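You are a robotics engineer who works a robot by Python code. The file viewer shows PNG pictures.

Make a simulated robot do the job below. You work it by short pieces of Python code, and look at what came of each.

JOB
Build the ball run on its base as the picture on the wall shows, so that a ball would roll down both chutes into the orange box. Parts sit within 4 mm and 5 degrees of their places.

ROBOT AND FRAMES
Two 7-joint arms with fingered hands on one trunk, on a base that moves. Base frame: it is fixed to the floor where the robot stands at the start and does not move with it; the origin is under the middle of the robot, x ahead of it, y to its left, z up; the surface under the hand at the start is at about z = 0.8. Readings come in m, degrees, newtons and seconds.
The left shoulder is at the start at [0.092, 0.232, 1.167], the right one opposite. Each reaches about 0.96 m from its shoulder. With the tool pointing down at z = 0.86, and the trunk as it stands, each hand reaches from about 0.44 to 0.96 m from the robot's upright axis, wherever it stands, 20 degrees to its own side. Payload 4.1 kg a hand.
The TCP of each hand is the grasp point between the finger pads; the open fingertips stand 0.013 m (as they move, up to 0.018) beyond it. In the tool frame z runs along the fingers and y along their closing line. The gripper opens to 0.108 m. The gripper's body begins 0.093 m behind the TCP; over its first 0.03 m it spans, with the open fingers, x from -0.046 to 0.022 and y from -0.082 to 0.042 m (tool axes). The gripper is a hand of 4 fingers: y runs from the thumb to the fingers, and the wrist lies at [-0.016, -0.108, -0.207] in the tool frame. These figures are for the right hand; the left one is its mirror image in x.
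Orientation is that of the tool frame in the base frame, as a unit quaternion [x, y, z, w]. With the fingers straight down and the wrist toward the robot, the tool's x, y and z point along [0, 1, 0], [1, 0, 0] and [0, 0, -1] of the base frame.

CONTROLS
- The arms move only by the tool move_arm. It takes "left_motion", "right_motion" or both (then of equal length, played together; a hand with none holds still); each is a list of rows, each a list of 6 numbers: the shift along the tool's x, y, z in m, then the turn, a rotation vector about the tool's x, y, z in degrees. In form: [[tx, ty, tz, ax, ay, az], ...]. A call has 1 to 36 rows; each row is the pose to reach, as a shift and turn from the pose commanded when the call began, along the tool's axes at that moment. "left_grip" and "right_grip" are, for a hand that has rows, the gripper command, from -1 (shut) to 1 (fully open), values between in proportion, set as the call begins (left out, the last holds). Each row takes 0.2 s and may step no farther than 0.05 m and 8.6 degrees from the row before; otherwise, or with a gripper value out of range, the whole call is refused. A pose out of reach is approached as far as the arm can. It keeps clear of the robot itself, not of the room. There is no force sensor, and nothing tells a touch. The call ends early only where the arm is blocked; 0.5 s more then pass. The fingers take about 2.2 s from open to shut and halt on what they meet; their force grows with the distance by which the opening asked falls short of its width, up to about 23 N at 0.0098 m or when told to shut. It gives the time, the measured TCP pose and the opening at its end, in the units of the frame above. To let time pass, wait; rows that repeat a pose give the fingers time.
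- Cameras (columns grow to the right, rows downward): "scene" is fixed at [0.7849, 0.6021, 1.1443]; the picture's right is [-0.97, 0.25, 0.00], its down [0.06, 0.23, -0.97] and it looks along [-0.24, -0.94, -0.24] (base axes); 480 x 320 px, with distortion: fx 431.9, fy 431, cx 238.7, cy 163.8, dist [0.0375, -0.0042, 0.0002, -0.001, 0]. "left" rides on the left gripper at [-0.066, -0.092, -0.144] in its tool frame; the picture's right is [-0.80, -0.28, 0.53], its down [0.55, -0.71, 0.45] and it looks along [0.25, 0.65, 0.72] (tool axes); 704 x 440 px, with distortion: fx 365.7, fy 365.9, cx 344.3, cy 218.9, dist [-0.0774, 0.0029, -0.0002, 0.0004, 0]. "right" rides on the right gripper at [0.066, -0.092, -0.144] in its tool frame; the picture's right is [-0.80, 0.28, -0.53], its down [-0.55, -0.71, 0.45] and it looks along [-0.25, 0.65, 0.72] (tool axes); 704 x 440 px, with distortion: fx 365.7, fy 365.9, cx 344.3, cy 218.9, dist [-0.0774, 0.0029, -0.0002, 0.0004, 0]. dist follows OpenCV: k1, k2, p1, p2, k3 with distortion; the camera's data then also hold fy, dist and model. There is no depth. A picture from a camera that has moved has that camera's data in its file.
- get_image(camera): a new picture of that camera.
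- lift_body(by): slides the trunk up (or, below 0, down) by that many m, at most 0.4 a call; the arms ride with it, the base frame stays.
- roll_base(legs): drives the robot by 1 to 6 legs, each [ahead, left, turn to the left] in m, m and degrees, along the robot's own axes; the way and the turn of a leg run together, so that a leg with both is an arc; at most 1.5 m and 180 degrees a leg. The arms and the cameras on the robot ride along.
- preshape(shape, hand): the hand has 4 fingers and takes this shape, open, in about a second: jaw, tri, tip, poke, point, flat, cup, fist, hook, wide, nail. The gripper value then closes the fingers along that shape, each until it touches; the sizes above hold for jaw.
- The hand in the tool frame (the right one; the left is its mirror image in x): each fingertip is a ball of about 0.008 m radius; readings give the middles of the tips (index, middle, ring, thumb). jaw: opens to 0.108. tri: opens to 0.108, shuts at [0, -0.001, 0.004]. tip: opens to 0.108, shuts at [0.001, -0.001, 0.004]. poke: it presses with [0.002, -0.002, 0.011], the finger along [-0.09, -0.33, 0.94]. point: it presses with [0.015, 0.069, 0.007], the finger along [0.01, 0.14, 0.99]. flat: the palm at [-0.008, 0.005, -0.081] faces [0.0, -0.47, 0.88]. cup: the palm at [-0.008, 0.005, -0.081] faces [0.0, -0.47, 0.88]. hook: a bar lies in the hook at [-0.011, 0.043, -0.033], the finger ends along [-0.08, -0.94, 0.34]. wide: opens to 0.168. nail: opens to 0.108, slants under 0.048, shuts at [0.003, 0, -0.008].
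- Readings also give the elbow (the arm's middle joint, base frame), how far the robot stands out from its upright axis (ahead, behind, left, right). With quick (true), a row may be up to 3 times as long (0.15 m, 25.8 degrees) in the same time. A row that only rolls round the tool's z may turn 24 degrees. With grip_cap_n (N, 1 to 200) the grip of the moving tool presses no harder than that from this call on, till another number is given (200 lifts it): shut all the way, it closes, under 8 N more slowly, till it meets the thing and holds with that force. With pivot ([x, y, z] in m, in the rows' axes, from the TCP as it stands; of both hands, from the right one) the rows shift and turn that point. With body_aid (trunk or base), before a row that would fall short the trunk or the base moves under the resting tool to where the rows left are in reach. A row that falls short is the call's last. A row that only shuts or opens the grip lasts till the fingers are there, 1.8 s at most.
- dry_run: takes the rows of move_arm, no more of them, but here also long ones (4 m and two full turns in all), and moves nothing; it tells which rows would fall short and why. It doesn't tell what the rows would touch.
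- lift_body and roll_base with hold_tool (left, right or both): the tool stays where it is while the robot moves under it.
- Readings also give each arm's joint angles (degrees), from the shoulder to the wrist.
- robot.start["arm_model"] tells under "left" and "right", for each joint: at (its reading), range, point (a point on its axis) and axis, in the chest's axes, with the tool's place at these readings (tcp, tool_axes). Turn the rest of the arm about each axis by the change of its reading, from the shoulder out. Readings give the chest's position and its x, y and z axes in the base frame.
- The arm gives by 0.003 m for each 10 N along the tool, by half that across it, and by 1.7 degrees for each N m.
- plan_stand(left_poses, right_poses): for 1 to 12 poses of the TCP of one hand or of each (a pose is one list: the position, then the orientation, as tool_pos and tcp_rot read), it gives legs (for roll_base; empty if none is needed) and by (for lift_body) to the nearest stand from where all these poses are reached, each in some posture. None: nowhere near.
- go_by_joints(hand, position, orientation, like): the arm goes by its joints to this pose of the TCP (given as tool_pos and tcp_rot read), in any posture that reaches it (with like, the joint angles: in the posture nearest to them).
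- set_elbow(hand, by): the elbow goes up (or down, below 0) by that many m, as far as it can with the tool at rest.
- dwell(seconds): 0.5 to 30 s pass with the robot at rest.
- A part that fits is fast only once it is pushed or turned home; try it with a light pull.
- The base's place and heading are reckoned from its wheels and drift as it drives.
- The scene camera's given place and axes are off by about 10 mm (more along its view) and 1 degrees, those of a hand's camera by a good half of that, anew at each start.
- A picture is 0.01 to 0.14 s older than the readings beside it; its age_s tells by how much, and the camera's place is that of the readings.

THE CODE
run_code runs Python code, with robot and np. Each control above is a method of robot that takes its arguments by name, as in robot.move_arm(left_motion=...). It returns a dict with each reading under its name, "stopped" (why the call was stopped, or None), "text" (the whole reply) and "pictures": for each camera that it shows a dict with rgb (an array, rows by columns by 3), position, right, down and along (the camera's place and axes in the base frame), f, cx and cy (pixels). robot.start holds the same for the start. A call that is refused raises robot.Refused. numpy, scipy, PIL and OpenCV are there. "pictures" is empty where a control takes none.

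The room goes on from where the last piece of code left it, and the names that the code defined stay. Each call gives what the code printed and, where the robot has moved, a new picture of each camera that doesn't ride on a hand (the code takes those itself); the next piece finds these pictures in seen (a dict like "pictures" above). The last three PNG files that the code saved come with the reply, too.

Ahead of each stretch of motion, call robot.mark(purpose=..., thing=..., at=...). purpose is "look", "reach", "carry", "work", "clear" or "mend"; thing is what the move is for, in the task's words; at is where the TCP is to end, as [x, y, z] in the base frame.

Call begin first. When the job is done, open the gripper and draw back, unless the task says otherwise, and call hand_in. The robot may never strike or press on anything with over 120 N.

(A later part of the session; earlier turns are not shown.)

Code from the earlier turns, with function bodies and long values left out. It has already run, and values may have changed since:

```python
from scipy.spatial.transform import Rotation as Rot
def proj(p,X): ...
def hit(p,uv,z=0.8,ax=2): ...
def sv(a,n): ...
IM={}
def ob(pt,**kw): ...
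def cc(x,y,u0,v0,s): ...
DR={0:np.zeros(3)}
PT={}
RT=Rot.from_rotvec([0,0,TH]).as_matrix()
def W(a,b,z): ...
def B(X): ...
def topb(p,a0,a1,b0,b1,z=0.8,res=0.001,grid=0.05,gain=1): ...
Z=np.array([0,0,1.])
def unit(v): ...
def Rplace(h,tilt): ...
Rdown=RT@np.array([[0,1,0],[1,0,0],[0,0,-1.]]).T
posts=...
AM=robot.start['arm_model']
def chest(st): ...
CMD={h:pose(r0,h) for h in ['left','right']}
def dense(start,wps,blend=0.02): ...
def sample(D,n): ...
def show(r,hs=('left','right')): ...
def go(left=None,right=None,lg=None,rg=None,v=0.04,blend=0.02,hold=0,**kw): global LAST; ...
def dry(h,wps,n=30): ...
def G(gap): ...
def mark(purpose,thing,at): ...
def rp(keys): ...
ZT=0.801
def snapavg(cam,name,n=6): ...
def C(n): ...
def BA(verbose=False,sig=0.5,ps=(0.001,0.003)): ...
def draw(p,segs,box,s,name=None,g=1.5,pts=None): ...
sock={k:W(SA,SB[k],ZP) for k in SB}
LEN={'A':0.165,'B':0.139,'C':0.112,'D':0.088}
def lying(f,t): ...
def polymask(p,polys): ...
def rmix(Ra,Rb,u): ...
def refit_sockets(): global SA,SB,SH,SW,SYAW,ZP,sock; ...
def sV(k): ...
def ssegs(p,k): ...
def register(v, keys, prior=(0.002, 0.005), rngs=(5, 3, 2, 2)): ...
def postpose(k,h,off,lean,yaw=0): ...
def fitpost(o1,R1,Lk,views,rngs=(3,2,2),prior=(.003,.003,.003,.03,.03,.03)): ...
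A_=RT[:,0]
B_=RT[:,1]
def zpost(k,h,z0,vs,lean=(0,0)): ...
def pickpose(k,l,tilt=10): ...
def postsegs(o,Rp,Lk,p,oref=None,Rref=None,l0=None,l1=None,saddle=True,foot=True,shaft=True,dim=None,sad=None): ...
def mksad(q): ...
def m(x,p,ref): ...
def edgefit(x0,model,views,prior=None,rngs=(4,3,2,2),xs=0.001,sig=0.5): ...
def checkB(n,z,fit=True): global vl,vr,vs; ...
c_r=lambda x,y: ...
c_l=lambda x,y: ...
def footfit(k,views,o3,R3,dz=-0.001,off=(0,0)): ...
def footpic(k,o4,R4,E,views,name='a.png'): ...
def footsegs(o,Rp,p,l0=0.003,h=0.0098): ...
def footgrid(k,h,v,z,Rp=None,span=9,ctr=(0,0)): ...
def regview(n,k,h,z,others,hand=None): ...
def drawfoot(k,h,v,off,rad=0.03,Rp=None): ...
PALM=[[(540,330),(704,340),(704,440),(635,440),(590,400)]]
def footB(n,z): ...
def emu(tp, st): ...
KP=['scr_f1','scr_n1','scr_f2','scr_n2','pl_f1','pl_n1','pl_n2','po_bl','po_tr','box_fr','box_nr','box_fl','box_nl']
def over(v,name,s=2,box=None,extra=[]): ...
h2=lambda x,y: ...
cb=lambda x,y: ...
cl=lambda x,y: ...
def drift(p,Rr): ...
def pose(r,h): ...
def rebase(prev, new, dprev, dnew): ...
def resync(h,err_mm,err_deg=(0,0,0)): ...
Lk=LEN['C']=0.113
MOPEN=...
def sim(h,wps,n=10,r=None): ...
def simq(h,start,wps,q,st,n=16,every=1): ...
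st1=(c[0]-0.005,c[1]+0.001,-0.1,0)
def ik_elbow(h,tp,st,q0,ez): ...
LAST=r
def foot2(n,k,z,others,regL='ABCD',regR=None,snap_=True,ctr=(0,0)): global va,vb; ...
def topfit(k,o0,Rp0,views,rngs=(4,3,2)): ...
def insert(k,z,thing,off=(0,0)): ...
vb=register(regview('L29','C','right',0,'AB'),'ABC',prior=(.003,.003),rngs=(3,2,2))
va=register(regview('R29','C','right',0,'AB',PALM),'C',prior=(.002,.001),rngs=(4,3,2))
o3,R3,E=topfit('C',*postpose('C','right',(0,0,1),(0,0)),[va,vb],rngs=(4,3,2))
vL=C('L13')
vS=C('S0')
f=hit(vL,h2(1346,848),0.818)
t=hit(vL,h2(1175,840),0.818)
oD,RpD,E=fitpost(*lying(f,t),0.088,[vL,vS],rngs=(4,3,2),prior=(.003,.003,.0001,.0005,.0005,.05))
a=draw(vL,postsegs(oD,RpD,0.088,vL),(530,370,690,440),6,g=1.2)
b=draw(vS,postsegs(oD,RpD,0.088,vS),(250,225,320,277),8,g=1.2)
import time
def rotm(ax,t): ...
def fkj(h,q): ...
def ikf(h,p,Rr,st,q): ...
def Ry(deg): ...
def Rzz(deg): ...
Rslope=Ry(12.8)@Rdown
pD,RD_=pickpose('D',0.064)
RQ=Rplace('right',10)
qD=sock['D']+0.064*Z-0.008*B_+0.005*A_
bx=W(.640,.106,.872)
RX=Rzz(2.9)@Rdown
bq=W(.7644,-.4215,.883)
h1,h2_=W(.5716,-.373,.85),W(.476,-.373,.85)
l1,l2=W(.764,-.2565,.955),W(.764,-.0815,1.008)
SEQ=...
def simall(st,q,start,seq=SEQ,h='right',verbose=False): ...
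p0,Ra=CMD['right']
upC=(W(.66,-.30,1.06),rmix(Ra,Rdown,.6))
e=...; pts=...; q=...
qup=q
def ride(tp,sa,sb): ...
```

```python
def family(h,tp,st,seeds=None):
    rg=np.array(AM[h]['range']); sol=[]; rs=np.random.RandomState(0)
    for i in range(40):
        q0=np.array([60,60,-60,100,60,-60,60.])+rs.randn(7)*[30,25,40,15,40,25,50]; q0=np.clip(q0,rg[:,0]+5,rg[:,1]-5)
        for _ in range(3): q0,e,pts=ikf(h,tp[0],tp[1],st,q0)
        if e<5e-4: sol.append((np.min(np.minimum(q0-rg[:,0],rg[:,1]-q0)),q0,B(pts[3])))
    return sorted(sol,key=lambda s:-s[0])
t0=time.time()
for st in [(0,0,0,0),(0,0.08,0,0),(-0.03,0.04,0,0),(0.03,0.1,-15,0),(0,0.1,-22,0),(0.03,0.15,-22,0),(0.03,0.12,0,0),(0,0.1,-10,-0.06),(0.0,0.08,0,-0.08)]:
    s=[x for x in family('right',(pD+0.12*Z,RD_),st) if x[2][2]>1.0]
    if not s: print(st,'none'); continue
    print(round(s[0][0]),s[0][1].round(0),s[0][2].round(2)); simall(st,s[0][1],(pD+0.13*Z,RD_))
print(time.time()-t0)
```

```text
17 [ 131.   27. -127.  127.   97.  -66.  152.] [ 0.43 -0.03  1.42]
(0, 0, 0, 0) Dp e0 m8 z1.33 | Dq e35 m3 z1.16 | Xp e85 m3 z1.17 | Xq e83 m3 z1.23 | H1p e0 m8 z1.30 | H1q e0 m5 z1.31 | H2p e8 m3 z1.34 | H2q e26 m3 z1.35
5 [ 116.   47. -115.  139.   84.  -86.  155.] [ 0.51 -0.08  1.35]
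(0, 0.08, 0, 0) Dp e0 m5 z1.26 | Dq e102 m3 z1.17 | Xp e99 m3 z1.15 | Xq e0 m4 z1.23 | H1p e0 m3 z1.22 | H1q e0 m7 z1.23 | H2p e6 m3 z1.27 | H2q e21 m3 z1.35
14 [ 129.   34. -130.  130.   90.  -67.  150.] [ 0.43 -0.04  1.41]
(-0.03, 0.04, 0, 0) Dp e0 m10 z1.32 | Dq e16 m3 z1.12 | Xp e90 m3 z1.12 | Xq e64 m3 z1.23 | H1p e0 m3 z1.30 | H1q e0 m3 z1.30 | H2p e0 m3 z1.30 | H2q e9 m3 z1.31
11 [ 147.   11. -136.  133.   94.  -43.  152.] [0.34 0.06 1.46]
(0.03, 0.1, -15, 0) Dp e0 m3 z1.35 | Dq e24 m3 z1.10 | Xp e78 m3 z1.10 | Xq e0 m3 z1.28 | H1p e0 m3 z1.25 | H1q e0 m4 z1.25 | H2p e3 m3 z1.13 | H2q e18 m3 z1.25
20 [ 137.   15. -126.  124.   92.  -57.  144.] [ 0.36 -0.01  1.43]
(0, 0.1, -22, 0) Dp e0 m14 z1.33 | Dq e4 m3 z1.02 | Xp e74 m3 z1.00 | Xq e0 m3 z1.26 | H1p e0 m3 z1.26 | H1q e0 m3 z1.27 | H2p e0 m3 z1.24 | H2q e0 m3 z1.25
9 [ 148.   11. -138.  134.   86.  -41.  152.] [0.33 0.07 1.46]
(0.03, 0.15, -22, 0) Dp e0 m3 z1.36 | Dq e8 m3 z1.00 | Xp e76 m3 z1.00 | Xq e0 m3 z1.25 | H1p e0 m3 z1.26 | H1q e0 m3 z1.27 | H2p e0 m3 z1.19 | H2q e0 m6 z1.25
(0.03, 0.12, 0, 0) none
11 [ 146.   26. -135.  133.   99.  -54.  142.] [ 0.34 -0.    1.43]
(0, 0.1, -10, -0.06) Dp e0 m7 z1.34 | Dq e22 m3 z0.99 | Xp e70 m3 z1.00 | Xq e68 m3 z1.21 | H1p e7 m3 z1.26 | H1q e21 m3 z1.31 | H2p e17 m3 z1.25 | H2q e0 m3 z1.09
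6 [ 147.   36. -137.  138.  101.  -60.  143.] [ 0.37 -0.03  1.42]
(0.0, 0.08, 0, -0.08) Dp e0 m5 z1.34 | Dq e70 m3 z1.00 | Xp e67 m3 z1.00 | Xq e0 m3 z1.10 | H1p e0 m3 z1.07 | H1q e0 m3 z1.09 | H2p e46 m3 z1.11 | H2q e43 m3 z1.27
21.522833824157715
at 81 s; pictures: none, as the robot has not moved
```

```python
RG=np.array(AM['right']['range'])
def margin(q): return np.min(np.minimum(q-RG[:,0],RG[:,1]-q))
def selfmotion(h,tp,st,q,step=4,n=60):
    out=[]
    for sg in(1,-1):
        qq=q.copy(); prev=None
        for i in range(n):
            J=fkj(h,qq)[3]; nv=np.linalg.svd(J)[2][-1]
            if prev is None: nv=nv*sg
            elif nv@prev<0: nv=-nv
            prev=nv; q2=qq+step*nv
            if margin(q2)<3: break
            qq,e,pts=ikf(h,tp[0],tp[1],st,q2)
            if e>5e-4: break
            out.append((qq,pts))
    return out
def runseg(h,cur,w,st,q):
    D=dense(cur,w); em=0; mm=99; cl=9
    for tp in sample(D,max(6,int(D[2]/0.045))):
        q,e,pts=ikf(h,tp[0],tp[1],st,q); em=max(em,e); mm=min(mm,margin(q))
        X=B(pts[3]+np.linspace(0,1,8)[:,None]*(pts[5]-pts[3]))
        d=np.linalg.norm(np.maximum(0,np.maximum(np.array([.445,-.472,0])-X,X-np.array([.60,-.275,.85]))),axis=1); cl=min(cl,d.min(),(X[:,2]-0.8)[X[:,0]>0.32].min())
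    return q,em,mm,cl,pts
res=[]
t0=time.time()
for a in(-0.06,-0.03,0.0,0.03):
  for b in(-0.08,-0.02,0.04,0.10):
    for hd in(-30,-20,-10,0):
      st=(a,b,hd,0.0); q=np.array([78,34,-92,123,63,-105,145.])
      for _ in range(3): q,e,pts=ikf('right',pD,RD_,st,q)
      if e>5e-4: continue
      fam=[(q,pts)]+selfmotion('right',(pD,RD_),st,q,6,20)
      fam=[f for f in fam if f[1][3][2]<1.3][::3]
      for q,pts in fam:
        q2,em,mm,cl,p2=runseg('right',(pD,RD_),SEQ[1][1],st,q)
        if em<1e-3: res.append((round(min(mm,margin(q)),1),round(cl,3),st,q.round(0),round(pts[3][2],2),q2.round(0),round(p2[3][2],2)))
      if time.time()-t0>100: break
res.sort(key=lambda r:-r[0])
for r_ in res[:25]: print(r_)
print(time.time()-t0)
```

```text
(np.float64(20.3), np.float64(0.072), (-0.06, -0.02, -20, 0.0), array([ 112.,    2., -119.,   93.,   86.,  -72.,  137.]), np.float64(1.25), array([  59.,   42., -103.,   24.,   42.,   64.,  140.]), np.float64(1.01))
(np.float64(20.1), np.float64(0.084), (-0.06, -0.08, -20, 0.0), array([  97.,   -1., -101.,   80.,   73.,  -92.,  129.]), np.float64(1.16), array([  65.,   47., -108.,   48.,   53.,   51.,  127.]), np.float64(1.06))
(np.float64(19.9), np.float64(0.081), (-0.06, -0.08, -20, 0.0), array([ 105.,   -3., -110.,   80.,   83.,  -82.,  131.]), np.float64(1.2), array([ 60.,  47., -95.,  45.,  39.,  49., 132.]), np.float64(1.03))
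(np.float64(19.7), np.float64(0.074), (-0.06, -0.02, -20, 0.0), array([ 104.,    6., -110.,   93.,   78.,  -82.,  136.]), np.float64(1.21), array([  62.,   43., -113.,   28.,   52.,   64.,  137.]), np.float64(1.03))
(np.float64(19.5), np.float64(0.076), (-0.06, -0.02, -20, 0.0), array([  95.,    8., -102.,   92.,   70.,  -92.,  133.]), np.float64(1.17), array([  65.,   43., -125.,   31.,   64.,   65.,  133.]), np.float64(1.04))
(np.float64(17.0), np.float64(0.083), (-0.03, -0.08, -20, 0.0), array([ 105.,   -3., -108.,   85.,   82.,  -84.,  136.]), np.float64(1.2), array([ 53.,  53., -83.,  57.,  30.,  42., 132.]), np.float64(1.03))
(np.float64(17.0), np.float64(0.081), (-0.03, -0.08, -20, 0.0), array([ 114.,   -6., -116.,   85.,   91.,  -74.,  136.]), np.float64(1.24), array([ 50.,  51., -74.,  54.,  19.,  42., 138.]), np.float64(1.01))
(np.float64(16.8), np.float64(0.082), (0.0, -0.02, -30, 0.0), array([ 108.,   -5., -107.,   93.,   79.,  -84.,  138.]), np.float64(1.21), array([  66.,   43., -109.,   47.,   47.,   54.,  129.]), np.float64(1.05))
(np.float64(16.7), np.float64(0.084), (0.0, -0.02, -30, 0.0), array([  98.,   -4., -100.,   93.,   70.,  -94.,  135.]), np.float64(1.16), array([  71.,   42., -122.,   49.,   61.,   58.,  124.]), np.float64(1.08))
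(np.float64(16.6), np.float64(0.078), (-0.06, -0.08, -20, 0.0), array([ 113.,   -6., -118.,   80.,   92.,  -73.,  131.]), np.float64(1.23), array([ 56.,  46., -85.,  42.,  28.,  49., 137.]), np.float64(1.02))
(np.float64(16.5), np.float64(0.087), (-0.03, -0.08, -20, 0.0), array([  97.,   -1., -100.,   85.,   73.,  -94.,  133.]), np.float64(1.16), array([ 59.,  54., -95.,  60.,  45.,  43., 124.]), np.float64(1.06))
(np.float64(15.2), np.float64(0.07), (0.0, 0.04, -30, 0.0), array([ 116.,   -0., -116.,  104.,   81.,  -72.,  143.]), np.float64(1.27), array([  64.,   34., -124.,   19.,   57.,   72.,  140.]), np.float64(1.01))
(np.float64(14.9), np.float64(0.079), (-0.03, -0.02, -20, 0.0), array([ 113.,    2., -117.,   98.,   85.,  -73.,  142.]), np.float64(1.26), array([ 54.,  53., -88.,  46.,  31.,  52., 135.]), np.float64(1.03))
(np.float64(14.9), np.float64(0.072), (0.0, 0.04, -30, 0.0), array([ 106.,    3., -109.,  104.,   74.,  -84.,  141.]), np.float64(1.22), array([  65.,   35., -127.,   23.,   60.,   71.,  138.]), np.float64(1.02))
(np.float64(14.8), np.float64(0.079), (0.0, -0.02, -30, 0.0), array([ 117.,   -8., -113.,   93.,   87.,  -73.,  139.]), np.float64(1.25), array([ 62.,  42., -97.,  44.,  35.,  53., 134.]), np.float64(1.03))
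(np.float64(14.6), np.float64(0.081), (-0.06, -0.08, -10, 0.0), array([ 102.,   10., -110.,   91.,   81.,  -85.,  139.]), np.float64(1.21), array([ 42.,  61., -69.,  56.,  23.,  43., 136.]), np.float64(1.02))
(np.float64(14.6), np.float64(0.079), (-0.06, -0.08, -10, 0.0), array([ 110.,    6., -119.,   91.,   89.,  -74.,  139.]), np.float64(1.25), array([ 40.,  59., -62.,  54.,  15.,  43., 140.]), np.float64(1.0))
(np.float64(14.4), np.float64(0.084), (-0.06, -0.08, -10, 0.0), array([  94.,   12., -101.,   91.,   73.,  -94.,  136.]), np.float64(1.16), array([ 46.,  63., -79.,  58.,  34.,  44., 130.]), np.float64(1.04))
(np.float64(14.2), np.float64(0.081), (-0.03, -0.02, -20, 0.0), array([ 104.,    6., -109.,   98.,   78.,  -84.,  140.]), np.float64(1.22), array([ 58.,  54., -98.,  49.,  42.,  53., 130.]), np.float64(1.05))
(np.float64(14.0), np.float64(0.084), (-0.03, -0.02, -20, 0.0), array([  95.,    8., -101.,   97.,   70.,  -95.,  137.]), np.float64(1.17), array([  64.,   54., -112.,   51.,   55.,   56.,  125.]), np.float64(1.07))
(np.float64(12.8), np.float64(0.078), (-0.06, -0.02, -10, 0.0), array([ 109.,   14., -121.,  103.,   83.,  -74.,  145.]), np.float64(1.26), array([ 45.,  61., -79.,  46.,  30.,  54., 136.]), np.float64(1.03))
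(np.float64(12.6), np.float64(0.073), (-0.03, 0.04, -20, 0.0), array([ 112.,   10., -119.,  108.,   79.,  -73.,  146.]), np.float64(1.27), array([  58.,   48., -109.,   28.,   47.,   69.,  138.]), np.float64(1.02))
(np.float64(12.6), np.float64(0.082), (0.0, -0.08, -20, 0.0), array([ 115.,   -6., -114.,   90.,   91.,  -76.,  141.]), np.float64(1.25), array([ 43.,  54., -64.,  63.,  11.,  37., 140.]), np.float64(0.99))
(np.float64(12.3), np.float64(0.08), (0.03, -0.02, -30, 0.0), array([ 124.,  -11., -115.,   98.,   91.,  -67.,  144.]), np.float64(1.28), array([ 55.,  48., -82.,  55.,  21.,  46., 137.]), np.float64(1.02))
(np.float64(12.2), np.float64(0.075), (-0.03, 0.04, -20, 0.0), array([ 103.,   14., -111.,  108.,   73.,  -84.,  143.]), np.float64(1.23), array([  61.,   48., -120.,   31.,   58.,   70.,  135.]), np.float64(1.04))
54.682368993759155
at 81 s; pictures: none, as the robot has not moved
```

```python
st2=(-0.04,-0.05,-20,0.0)
q=np.array([98,4,-103,92,72,-92,135.])
for _ in range(3): q,e,pts=ikf('right',pD+0.1*Z,RD_,st2,q)
qDh=q; print(q.round(0),e,B(pts[3]))
simall(st2,q,(pD+0.11*Z,RD_),verbose=True)
p0,Ra=CMD['right']
upC=(W(.72,-.30,1.06),Ra); q=np.array(LAST['right_joint angles'])
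q,em,mm,cl,pts=runseg('right',CMD['right'],[(p0-0.055*Ra[:,2]+0.015*Z,Ra),upC],st1,q); print('retreat',q.round(0),em,mm,B(pts[3]))
c,Rc=chest(st2)
for u in np.linspace(0,1,9):
    a,b,pts,_=fkj('right',q+(qDh-q)*u); print(B(Rc@a+c).round(2),'z',B(Rc@b[:,2]).round(2),'wr',B(Rc@pts[5]+c).round(2),'elb',B(Rc@pts[3]+c).round(2))
```

```text
[105.   9. -95.  95.  80. -97. 132.] 0.0001128042397541551 [ 0.41742909 -0.14805938  1.23711814]
Dp [  98.    3. -102.   90.   73.  -92.  135.] elb [ 0.42 -0.13  1.17] wr [0.42 0.18 1.02]
Dq [  63.   52. -105.   52.   50.   51.  126.] elb [ 0.36 -0.5   1.06] wr [ 0.66 -0.52  0.9 ]
Xp [ 126.    1. -144.   89.   77.  -24.  127.] elb [ 0.36 -0.08  1.32] wr [0.53 0.08 1.08]
Xq [ 103.   57. -142.   84.   72.  -13.   73.] elb [ 0.37 -0.47  1.28] wr [ 0.66 -0.44  1.09]
H1p [  98.   79. -135.  122.   22.  -37.  108.] elb [ 0.28 -0.58  1.27] wr [ 0.46 -0.39  1.06]
H1q [ 110.   53. -134.   91.   78.  -17.   82.] elb [ 0.38 -0.43  1.32] wr [ 0.66 -0.32  1.15]
H2p [  99.   88. -142.  137.   10.  -45.  113.] elb [ 0.23 -0.61  1.27] wr [ 0.37 -0.39  1.06]
H2q [ 115.   39. -126.   87.   84.  -28.   89.] elb [ 0.4  -0.33  1.34] wr [ 0.66 -0.14  1.21]
(-0.04, -0.05, -20, 0.0) Dp e0 m18 z1.17 | Dq e0 m17 z1.06 | Xp e0 m3 z1.06 | Xq e0 m3 z1.28 | H1p e0 m3 z1.27 | H1q e0 m5 z1.28 | H2p e9 m3 z1.27 | H2q e14 m3 z1.28
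retreat [ 77.  91. -86. 130. 161.  28.  20.] 0.00013950066283751621 3.0 [ 0.48869545 -0.77916403  1.23862552]
[ 0.59 -0.25  1.06] z [ 0.36  0.92 -0.17] wr [ 0.42 -0.41  1.08] elb [ 0.21 -0.63  1.24]
[ 0.57 -0.15  1.05] z [-0.01  0.99 -0.14] wr [ 0.47 -0.36  1.08] elb [ 0.27 -0.59  1.23]
[ 0.54 -0.07  1.03] z [-0.34  0.92 -0.19] wr [ 0.5  -0.29  1.08] elb [ 0.33 -0.55  1.22]
[ 0.5  -0.01  0.99] z [-0.57  0.77 -0.28] wr [ 0.53 -0.22  1.09] elb [ 0.37 -0.5   1.22]
[0.47 0.03 0.95] z [-0.71  0.58 -0.41] wr [ 0.54 -0.14  1.1 ] elb [ 0.41 -0.43  1.22]
[0.46 0.05 0.92] z [-0.73  0.37 -0.58] wr [ 0.54 -0.06  1.11] elb [ 0.43 -0.36  1.23]
[0.47 0.06 0.9 ] z [-0.63  0.17 -0.76] wr [0.52 0.02 1.12] elb [ 0.44 -0.29  1.23]
[0.49 0.08 0.89] z [-0.41 -0.01 -0.91] wr [0.48 0.1  1.13] elb [ 0.44 -0.22  1.24]
[0.51 0.11 0.92] z [-0.08 -0.16 -0.98] wr [0.42 0.18 1.12] elb [ 0.42 -0.15  1.24]
at 81 s; pictures: none, as the robot has not moved
```

```python
q0=np.array(LAST['right_joint angles'])
cands=[]
for a in(0.72,0.80):
  for z in(0.98,1.03):
    for yaw in(15,30,50):
      for u in(0.25,0.5):
        Rd=Rzz(yaw)@Rdown
        w=[(p0-0.055*Ra[:,2]+0.015*Z,Ra),(W(a+0.02,-.36,z-0.02),rmix(Ra,Rzz(yaw+20)@Rdown,u)),(W(a,-.36,z),Rd)]
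        q,em,mm,cl,pts=runseg('right',CMD['right'],w,st1,q0)
        cur=ride(w[-1],st1,st2)
        q2,em2,mm2,cl2,pts2=runseg('right',cur,[(W(.52,-.05,1.0),RD_),(pD+0.08*Z,RD_),(pD,RD_)],st2,q)
        print(a,z,yaw,u,'e %.0f m %.0f'%(em*1e3,mm),q.round(0),'| e %.0f m %.0f'%(em2*1e3,mm2),q2.round(0),round(pts2[3][2],2))
```

```text
0.72 0.98 15 0.25 e 119 m 3 [ 121.   66. -144.  102.  161.   -9.   -7.] | e 136 m 3 [ 122.   -7. -126.   90.   99.  -61.  137.] 1.28
0.72 0.98 15 0.5 e 119 m 3 [ 121.   66. -144.  102.  161.   -9.   -7.] | e 136 m 3 [ 122.   -7. -126.   90.   99.  -61.  137.] 1.28
0.72 0.98 30 0.25 e 88 m 3 [ 123.   67. -144.  105.  161.   -9.  -19.] | e 116 m 3 [ 126.  -10. -129.   89.  104.  -56.  135.] 1.29
0.72 0.98 30 0.5 e 88 m 3 [ 123.   67. -144.  105.  161.   -9.  -19.] | e 116 m 3 [ 126.  -10. -129.   89.  104.  -56.  135.] 1.29
0.72 0.98 50 0.25 e 50 m 3 [ 126.   68. -144.  107.  161.  -13.  -33.] | e 99 m 3 [ 125.  -10. -129.   89.  104.  -57.  136.] 1.29
0.72 0.98 50 0.5 e 0 m 17 [ 102.   86. -111.  127.   69.  -35.   46.] | e 0 m 10 [ 101.    3. -106.   90.   77.  -87.  136.] 1.19
0.72 1.03 15 0.25 e 99 m 3 [ 133.   75. -143.  131.   58.  -44.   98.] | e 0 m 4 [ 117.   -4. -121.   90.   93.  -68.  138.] 1.26
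0.72 1.03 15 0.5 e 96 m 3 [ 133.   75. -143.  131.   58.  -44.   98.] | e 0 m 5 [ 117.   -4. -121.   90.   93.  -68.  138.] 1.26
0.72 1.03 30 0.25 e 72 m 3 [ 132.   79. -143.  129.   61.  -35.   80.] | e 0 m 5 [ 116.   -4. -120.   90.   92.  -69.  138.] 1.26
0.72 1.03 30 0.5 e 68 m 3 [ 132.   79. -143.  129.   61.  -35.   80.] | e 0 m 5 [ 116.   -4. -120.   90.   92.  -69.  138.] 1.26
0.72 1.03 50 0.25 e 0 m 3 [ 134.   79. -144.  125.   80.  -22.   44.] | e 0 m 4 [ 115.   -3. -119.   90.   91.  -70.  138.] 1.26
0.72 1.03 50 0.5 e 0 m 17 [ 111.   87. -113.  126.   80.  -37.   40.] | e 0 m 10 [ 105.    2. -109.   90.   80.  -83.  137.] 1.21
0.8 0.98 15 0.25 e 94 m 3 [ 119.   59. -144.   87.  161.  -18.   -4.] | e 128 m 3 [ 122.   -8. -126.   90.   99.  -61.  137.] 1.28
0.8 0.98 15 0.5 e 94 m 3 [ 119.   59. -144.   87.  161.  -18.   -4.] | e 128 m 3 [ 122.   -8. -126.   90.   99.  -61.  137.] 1.28
0.8 0.98 30 0.25 e 64 m 3 [ 121.   61. -144.   91.  161.  -16.  -16.] | e 109 m 3 [ 122.   -7. -126.   90.   99.  -61.  137.] 1.28
0.8 0.98 30 0.5 e 64 m 3 [ 121.   61. -144.   91.  161.  -16.  -16.] | e 109 m 3 [ 122.   -7. -126.   90.   99.  -61.  137.] 1.28
0.8 0.98 50 0.25 e 0 m 17 [ 72.  79. -70. 111.  80. -49.  26.] | e 0 m 3 [  88.    4.  -93.   89.   63. -103.  130.] 1.11
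0.8 0.98 50 0.5 e 0 m 17 [ 75.  80. -74. 111.  80. -48.  26.] | e 0 m 3 [  88.    4.  -93.   89.   63. -102.  130.] 1.12
0.8 1.03 15 0.25 e 74 m 3 [ 130.   69. -144.  116.   67.  -35.   88.] | e 0 m 4 [ 118.   -5. -122.   90.   94.  -67.  137.] 1.27
0.8 1.03 15 0.5 e 72 m 3 [ 130.   69. -144.  116.   67.  -35.   88.] | e 0 m 4 [ 118.   -5. -122.   90.   94.  -67.  137.] 1.27
0.8 1.03 30 0.25 e 7 m 3 [ 129.   71. -144.  114.   73.  -26.   68.] | e 0 m 4 [ 117.   -4. -121.   90.   93.  -68.  138.] 1.26
0.8 1.03 30 0.5 e 0 m 3 [ 129.   71. -144.  114.   73.  -26.   68.] | e 0 m 4 [ 117.   -4. -121.   90.   93.  -68.  138.] 1.26
0.8 1.03 50 0.25 e 0 m 17 [ 83.  81. -77. 110.  87. -50.  24.] | e 0 m 6 [  90.    4.  -95.   89.   65. -100.  131.] 1.13
0.8 1.03 50 0.5 e 0 m 17 [ 84.  81. -79. 110.  87. -50.  24.] | e 0 m 7 [  90.    4.  -96.   90.   66. -100.  132.] 1.13
at 81 s; pictures: none, as the robot has not moved
```

```python
def camat(h,tp):
    s=1 if h=='right' else -1; p=dict(IM['R0' if h=='right' else 'L0'][0]); Rr=tp[1]
    p['position']=tp[0]+Rr@np.array([.066*s,-.092,-.144]); p['right']=Rr@np.array([-.8,.28*s,-.53*s]); p['down']=Rr@np.array([-.55*s,-.71,.45]); p['along']=Rr@np.array([-.25*s,.65,.72]); return p
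resync('left',(-1.7,1.0,0.6),(-0.03,0.25,-0.02))
Lpark=(W(.60,.32,1.15),Rzz(-28)@CMD['left'][1])
print(proj(camat('left',Lpark),[sock['A']+.2*Z,sock['A'],sock['D'],sock['D']+.13*Z,W(.764,-.49,.81),W(.764,-.49,.9)]).round(0))
Lnow=ride(Lpark,st2,st1); print(B(Lnow[0]))
p0,Ra=CMD['right']; Rd=Rzz(50)@Rdown
w=[(p0-0.055*Ra[:,2]+0.018*Z,Ra),(W(.80,-.36,1.01),rmix(Ra,Rzz(70)@Rdown,.5)),(W(.78,-.36,1.03),Rd)]
dry('right',w); dry('left',[Lnow])
```

```text
[[458.  89.]
 [457. 189.]
 [538. 103.]
 [549.  42.]
 [577.  61.]
 [586.  22.]]
[0.53129908 0.24181422 1.15      ]
every row is in reach
right fingertips at the last pose, as now bent (base frame): [[0.588, -0.618, 1.026], [0.596, -0.634, 1.027], [0.59, -0.657, 1.102], [0.565, -0.641, 1.028]]
every row is in reach
left fingertips at the last pose, as now bent (base frame): [[0.61, -0.008, 1.149], [0.62, 0.007, 1.142], [0.601, 0.063, 1.197], [0.552, 0.041, 1.146]]
at 81 s; pictures: scene
```

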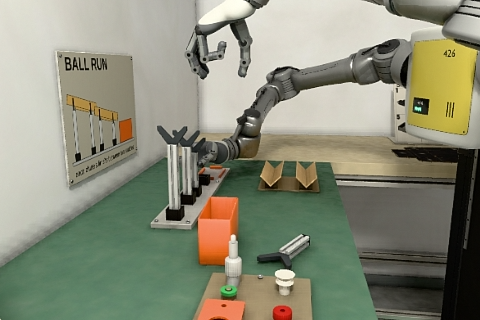

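```python
Lpark=(W(.60,.32,1.15),Rzz(-20)@CMD['left'][1]); Lnow=ride(Lpark,st2,st1)
mark('clear','third post',w[-1][0])
r=go(right=[(p0+0.003*Z,Ra)],rg=G(0.055),hold=4)
r=go(right=w,left=[Lnow],v=0.04)
ERR={h:(B(pose(r,h)[0]-CMD[h][0])*1e3,np.degrees(B(Rot.from_matrix(pose(r,h)[1]@CMD[h][1].T).as_rotvec()))) for h in CMD}
print(r['chest position'],r['robot x, y, heading'])
if not r['stopped']:
    mark('reach','shortest post',pD)
    r=robot.roll_base(legs=[[-0.031,0.29,-20.0]]); LAST=r; print(r['text'])
```

```text
t 82.5 stopped: None
right at [ 0.7677 -0.2043  0.8974] err mm [-0.4  1.3  1. ] deg [ 0.11  0.17 -0.1 ] gap 0.0527 q [54.5, 65.0, -73.5, 110.3, 148.7, 30.5, 14.8] elb [ 0.55 -0.7   1.08]
t 87.2 stopped: None
left at [0.5323 0.2436 1.1497] err mm [ 1.   1.8 -0.3] deg [-0.31  0.48  0.3 ] gap 0.06 q [72.3, 79.5, -43.1, 95.3, 108.4, -71.9, 19.9] elb [0.1  0.3  1.22]
right at [ 0.7806 -0.3585  1.0305] err mm [0.6 1.5 0.5] deg [ 0.02  0.11 -0.04] gap 0.0542 q [88.6, 83.9, -83.9, 114.9, 86.2, -47.8, 28.4] elb [ 0.53 -0.73  1.26]
[-0.0712, -0.3228, 1.1424] [-0.0765, -0.3232, -0.1]
clock: 89.7
left_tool_pos: [0.6805, 0.0662, 1.148]
left_tcp_rot: [0.9, 0.4, -0.162, 0.069]
left_finger_gap: 0.06
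left_shape: tri
left_fingertips: [[-0.0102, 0.0375, 0.0041], [0.0097, 0.0377, 0.0039], [0.0273, -0.0075, -0.0597], [0.0042, -0.0387, 0.0028]]
left_joint angles: [72.3, 79.5, -43.1, 95.3, 108.4, -71.9, 19.9]
left_elbow: [0.402, 0.3968, 1.2171]
right_tool_pos: [0.4583, -0.545, 1.0314]
right_tcp_rot: [0.659, 0.752, 0.0, -0.001]
right_finger_gap: 0.0542
right_shape: tri
right_fingertips: [[0.01, 0.0348, 0.0047], [-0.0089, 0.0352, 0.0051], [-0.0267, -0.0085, -0.0599], [-0.0031, -0.0362, 0.0028]]
right_joint angles: [88.5, 83.9, -83.9, 114.9, 86.1, -47.8, 28.5]
right_elbow: [0.0131, -0.65, 1.2613]
trunk travel left (down, up): [-0.65, 0.29]
robot x, y, heading: [-0.0594, -0.0309, -19.6]
stands out: [0.741, 0.289, 0.634, 0.637]
chest position: [-0.0515, -0.0348, 1.1429]
chest axes: [[0.9427, -0.3335, -0.004], [0.3335, 0.9428, -0.0007], [0.004, -0.0007, 1.0]]
at 90 s; pictures: scene
```

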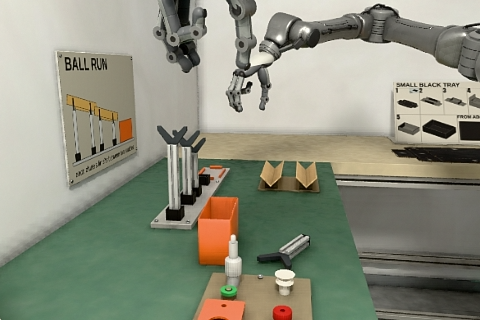

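```python
STN=2; DR[2]=DR[1].copy()
vl=snapavg('left','L30',3); vr=snapavg('right','R30',3); vs=snapavg('scene','S30',2)
KP.append('po_br'); KP.append('pl_f2')
over(vl,'a.png',4,(380,0,704,300)); over(vr,'b.png')
```

```text
at 90 s; pictures: a.png, b.png
```

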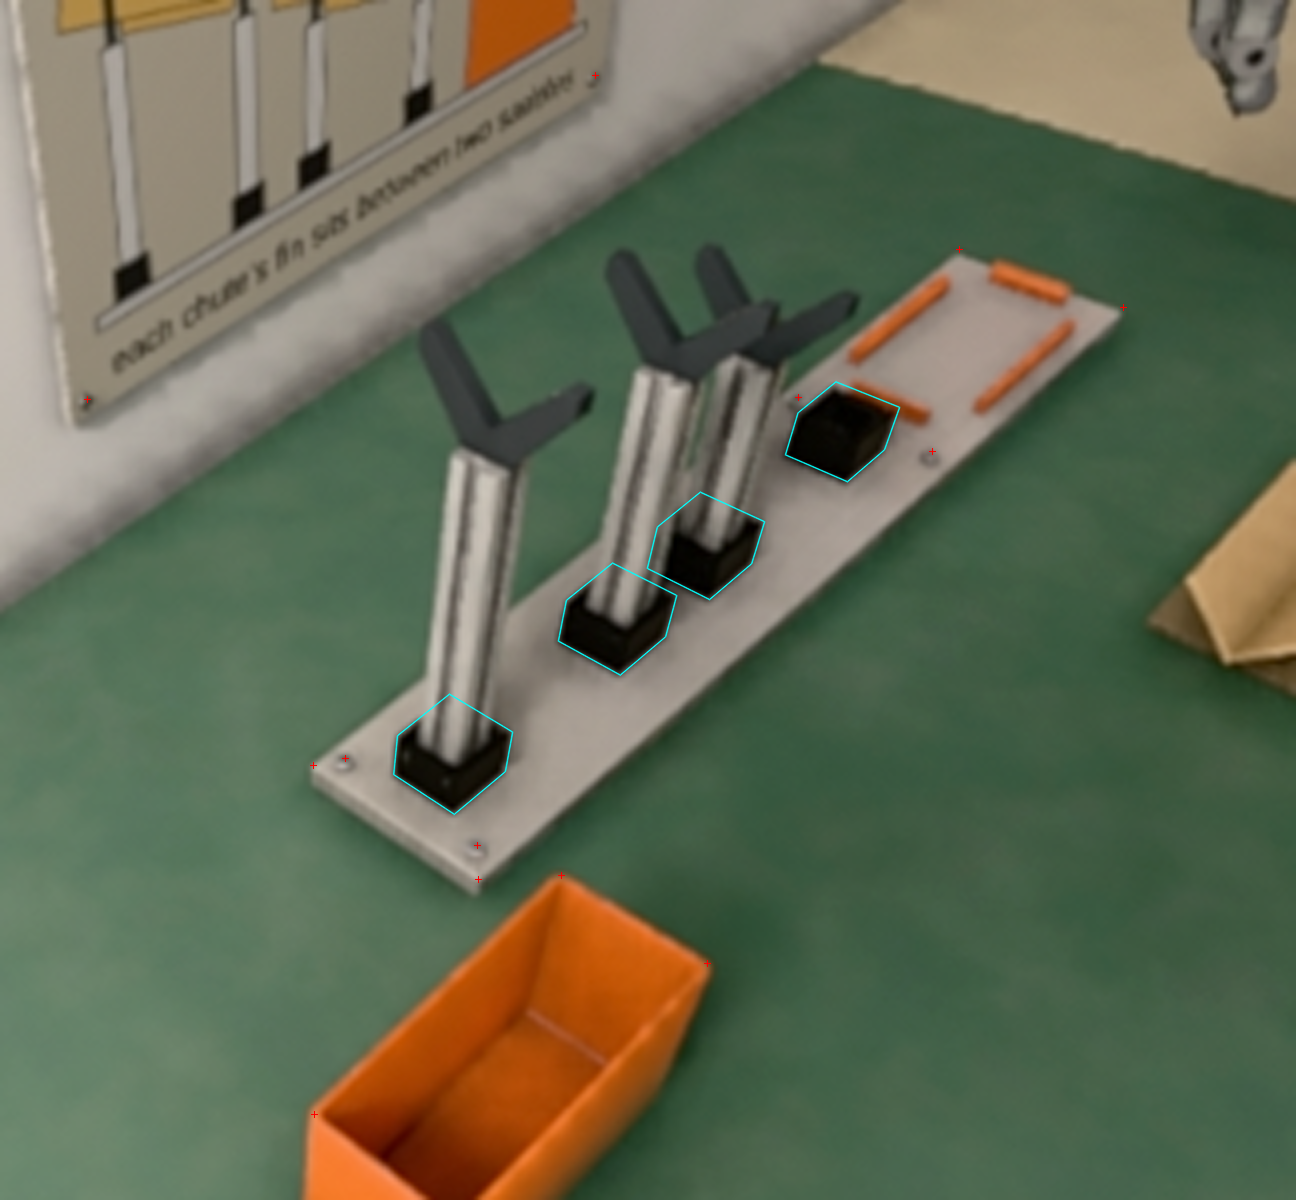

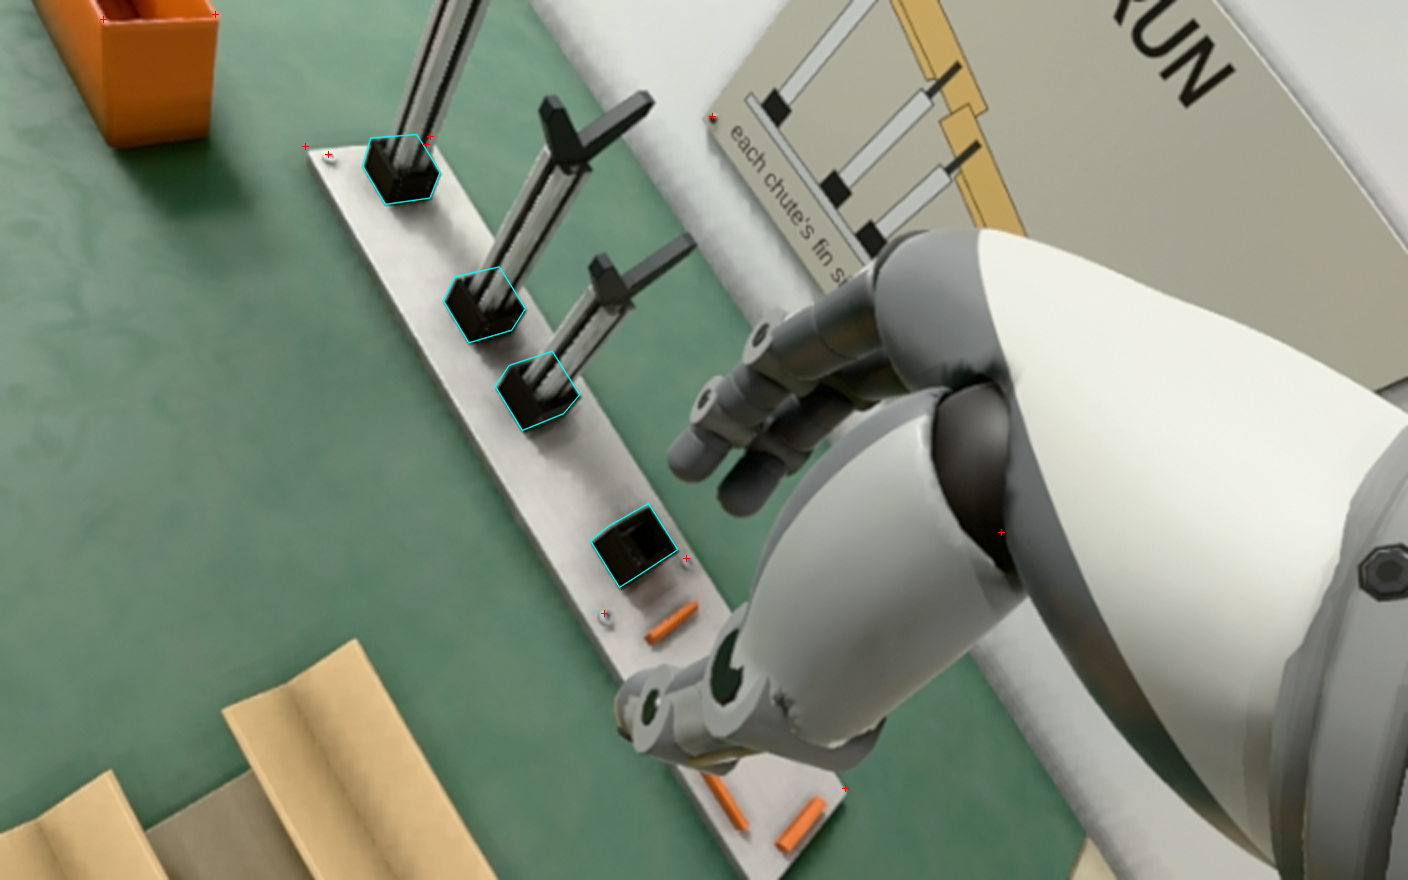

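```python
c4=lambda x,y:cc(x,y,380,0,4)
for k,a in {'scr_f1':(344,762),'scr_n1':(476,848),'scr_n2':(930,457),'pl_f2':(957,252),'pl_n2':(1123,312),'po_bl':(86,401),'po_br':(594,81)}.items(): ob(k,L30=c4(*a))
for k,a in {'scr_n1':(329,156),'scr_n2':(605,618),'scr_f2':(687,562),'po_bl':(712,118),'pl_f2':(847,793),'pl_n1':(306,150),'ch1_fl':(356,639),'ch1_nl':(222,711),'ch2_fl':(111,769)}.items(): ob(k,R30=h2(*a))
BA(True); refit_sockets(); rp(['ch1_fl','ch1_nl','ch2_fl'])
for h in CMD: resync(h,*ERR[h])
c=B(LAST['chest position']); st2=(c[0]-0.004,c[1]+0.003,-19.5,0.0)
vL=C('L13'); oD,RpD,E=fitpost(oD,RpD,0.088,[vL,C('S0')],rngs=(3,2),prior=(.003,.003,.0001,.0005,.0005,.05)); posts['D']=(oD,oD+0.088*RpD[:,2]); print(B(posts['D']).round(4))
pD,RD_=pickpose('D',0.064)
w=[(W(.53,-.05,1.0),rmix(CMD['right'][1],RD_,.85)),(pD+0.07*Z,RD_)]
q=np.array(LAST['right_joint angles'])
for tp in sample(dense(CMD['right'],w+[(pD,RD_)]),12):
    q,e,pts=ikf('right',*tp,st2,q); print(q.round(0),round(e,4),B(pts[3]).round(2),B(pts[5]).round(2))
dry('right',w+[(pD,RD_)])
```

```text
cost 44.5 {'scene': ([-4.4, 1.3, 6.0], [0.84, 0.09, 0.07]), 'left': ([-5.4, -0.9, -3.3], [0.02, 0.31, -0.33]), 'right': ([1.5, 1.6, -8.3], [-0.32, -0.45, -0.35])}
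  R0 [ 0.9  0.5 -0.2] [-0.03 -0.01 -0.04]
  L0 [-1.   0.  -0.3] [ 0.03 -0.09 -0.02]
  L1 [0.4 1.2 0.6] [-0.16 -0.02  0.01]
  L2 [-0.9 -0.2 -0.1] [ 0.08 -0.11  0.1 ]
  L5 [ 0.6 -0.6 -0.4] [-0.06  0.21 -0.08]
  R23 [-0.   0.1 -0.2] [-0.03 -0.02 -0.08]
  L23 [-0.1  0.1  0.2] [ 0.03 -0.12  0.06]
  L13 [ 0.4 -0.1 -0.2] [-0.02  0.15 -0.04]
  R13 [-0.3 -0.   0.3] [-0.   -0.05  0.04]
  L30 [ 0.4 -0.4  0. ] [ 0.09  0.06 -0.09]
  R30 [-0.1 -0.6 -0.2] [ 0.02  0.07 -0.02]
  R10 [-0.3  0.1  0.1] [-0.01 -0.07  0.03]
drift 1 [-1.  -0.5] 0.06
drift 2 [-0.3  1.3] 0.03
edges [(158, 0.08), (39, 0.22)]
sockets [ 0.7636  0.0323  0.0246 -0.0199 -0.1293 -0.194  -0.3044  0.0022] 0.8114
ch1_fl [ 0.5999 -0.2764  0.8476] {'S0': [0.0, 0.1], 'R0': [0.1, 0.1], 'R30': [-0.1, -0.1]}
ch1_nl [ 0.5438 -0.2764  0.8477] {'S0': [-0.2, 0.1], 'R0': [0.4, 0.0], 'R30': [-0.3, -0.0]}
ch2_fl [ 0.5043 -0.2763  0.8476] {'S0': [-0.1, -0.0], 'R0': [0.1, -0.3], 'R30': [-0.1, 0.2]}
edges [(109, 0.22), (30, 0.44)]
[[0.4805 0.0555 0.8109]
 [0.5195 0.1344 0.8109]]
[ 88.  83. -85. 117.  82. -48.  34.] 0.0 [ 0.27 -0.59  1.26] [ 0.54 -0.38  1.24]
[ 89.  81. -85. 122.  72. -53.  50.] 0.0 [ 0.28 -0.58  1.26] [ 0.52 -0.33  1.23]
[ 91.  74. -86. 127.  63. -65.  71.] 0.0 [ 0.32 -0.55  1.26] [ 0.5  -0.26  1.23]
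[ 94.  64. -87. 129.  61. -78.  89.] 0.0001 [ 0.36 -0.5   1.26] [ 0.47 -0.18  1.22]
[ 97.  53. -87. 128.  64. -89. 105.] 0.0 [ 0.4  -0.44  1.27] [ 0.45 -0.1   1.22]
[100.  42. -87. 124.  70. -98. 118.] 0.0 [ 0.43 -0.36  1.27] [ 0.44 -0.02  1.21]
[ 100.   32.  -88.  118.   72. -101.  125.] 0.0002 [ 0.44 -0.3   1.25] [0.43 0.04 1.18]
[  99.   23.  -90.  110.   73. -102.  129.] 0.0001 [ 0.44 -0.24  1.23] [0.43 0.09 1.15]
[  98.   14.  -91.  101.   73. -102.  131.] 0.0001 [ 0.44 -0.19  1.2 ] [0.43 0.14 1.11]
[  96.    7.  -94.   94.   71. -101.  132.] 0.0 [ 0.43 -0.15  1.17] [0.42 0.18 1.07]
[ 93.   5. -96.  91.  69. -99. 133.] 0.0 [ 0.43 -0.15  1.15] [0.42 0.18 1.04]
[ 92.   5. -97.  91.  68. -98. 133.] 0.0001 [ 0.43 -0.15  1.14] [0.42 0.18 1.02]
every row is in reach
right fingertips at the last pose, as now bent (base frame): [[0.546, -0.116, 0.811], [0.532, -0.129, 0.814], [0.499, -0.1, 0.881], [0.49, -0.071, 0.815]]
at 90 s; pictures: scene
```

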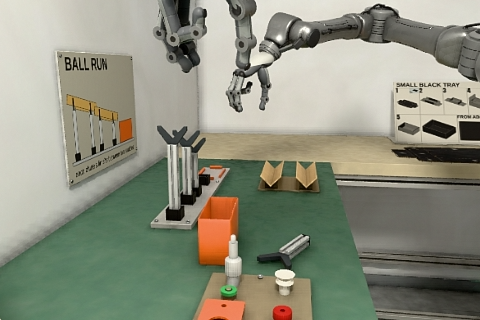

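```python
Lk=LEN['D']
mark('reach','shortest post',pD)
r=go(right=w,v=0.045,hold=1)
v=snapavg('right','R31',2); v['mask']=polymask(v,MOPEN)
oD,RpD,E=fitpost(oD,RpD,Lk,[v],rngs=(4,3,2),prior=(.003,.003,.0001,.0005,.0005,.02)); posts['D']=(oD,oD+Lk*RpD[:,2]); print(B(posts['D']).round(4))
draw(v,postsegs(oD,RpD,Lk,v),(0,0,704,440),2,'a.png',g=1.2,pts=[e[2] for e in E[0]])
```

```text
t 93.6 stopped: None
right at [0.5136 0.1127 0.8886] err mm [1.2 1.6 1.4] deg [ 0.01  0.06 -0.09] gap 0.0542 q [100.1, 8.3, -93.4, 94.8, 75.0, -100.0, 132.6] elb [ 0.43 -0.15  1.2 ]
edges [(171, 0.37)]
[[0.4786 0.057  0.8109]
 [0.5182 0.1355 0.8109]]
at 94 s; pictures: scene, a.png
```

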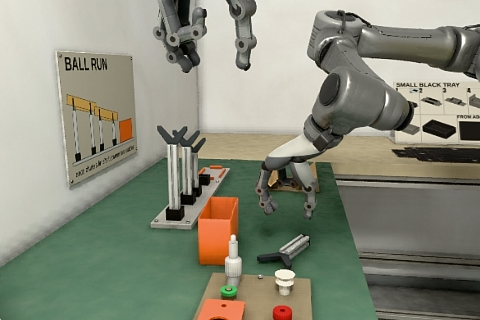

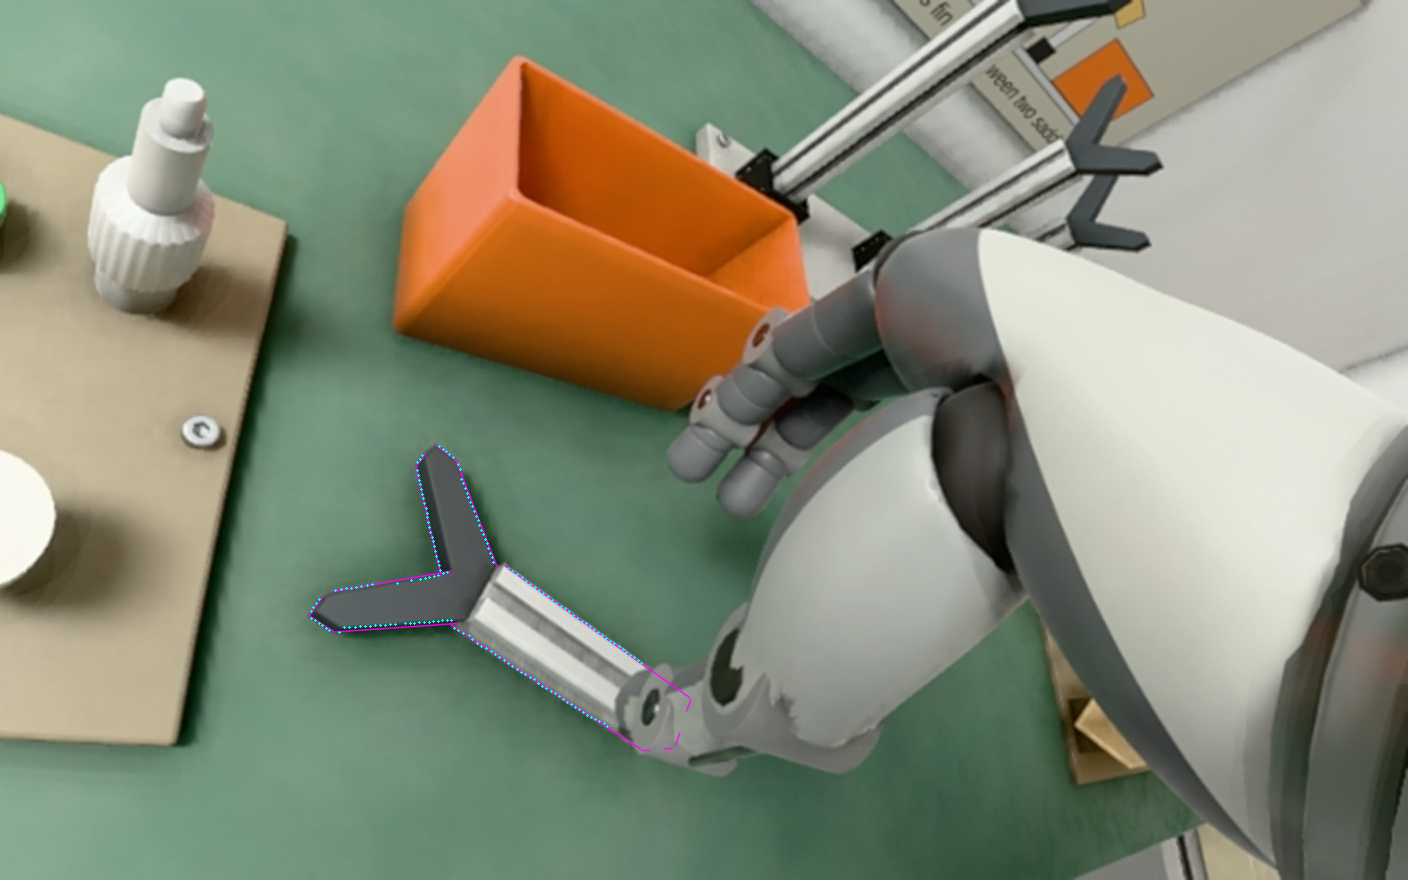

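```python
pD,RD_=pickpose('D',0.065); pD=pD-W(0.001,0.001,0.0005)
r=go(right=[(pD,RD_)],v=0.025)
r=robot.move_arm(right_motion=[[0]*6]*3,right_grip=-1,grip_cap_n=10); LAST=r; show(r,['right']); print(r['right_fingertips'])
v=snapavg('right','R32',3)
MSHUT=[[(312,310),(335,292),(362,296),(380,262),(480,180),(704,190),(704,440),(640,440),(505,295),(437,345),(425,366),(395,366),(316,340)]]
v['mask']=polymask(v,MSHUT)
oD2,RpD2,E=fitpost(oD,RpD,Lk,[v],rngs=(5,3,2),prior=(.003,.003,.0003,.002,.002,.03)); print(B(oD2).round(4),B(oD2+Lk*RpD2[:,2]).round(4))
draw(v,postsegs(oD2,RpD2,Lk,v),(170,150,480,410),4,'c.png',pts=[e[2] for e in E[0]])
```

```text
t 95.2 stopped: None
right at [0.5106 0.113  0.8167] err mm [ 0.1  0.8 -0. ] deg [-0.01  0.18 -0.25] gap 0.0542 q [95.2, 4.5, -99.0, 91.1, 71.1, -96.2, 134.8] elb [ 0.43 -0.14  1.15]
t 97.5 stopped: None
right at [0.5107 0.1129 0.817 ] err mm [0.2 0.7 0.3] deg [-0.08  0.11 -0.13] gap 0.0133 q [95.2, 4.6, -99.0, 91.1, 71.1, -96.2, 134.8] elb [ 0.42 -0.14  1.16]
[[0.0098, 0.0115, 0.0046], [-0.0091, 0.0116, 0.0038], [-0.0273, -0.0072, -0.0656], [-0.0014, -0.0202, 0.0026]]
edges [(93, 0.71)]
[0.4743 0.0572 0.8108] [0.5159 0.1347 0.8108]
at 98 s; pictures: scene, c.png
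```

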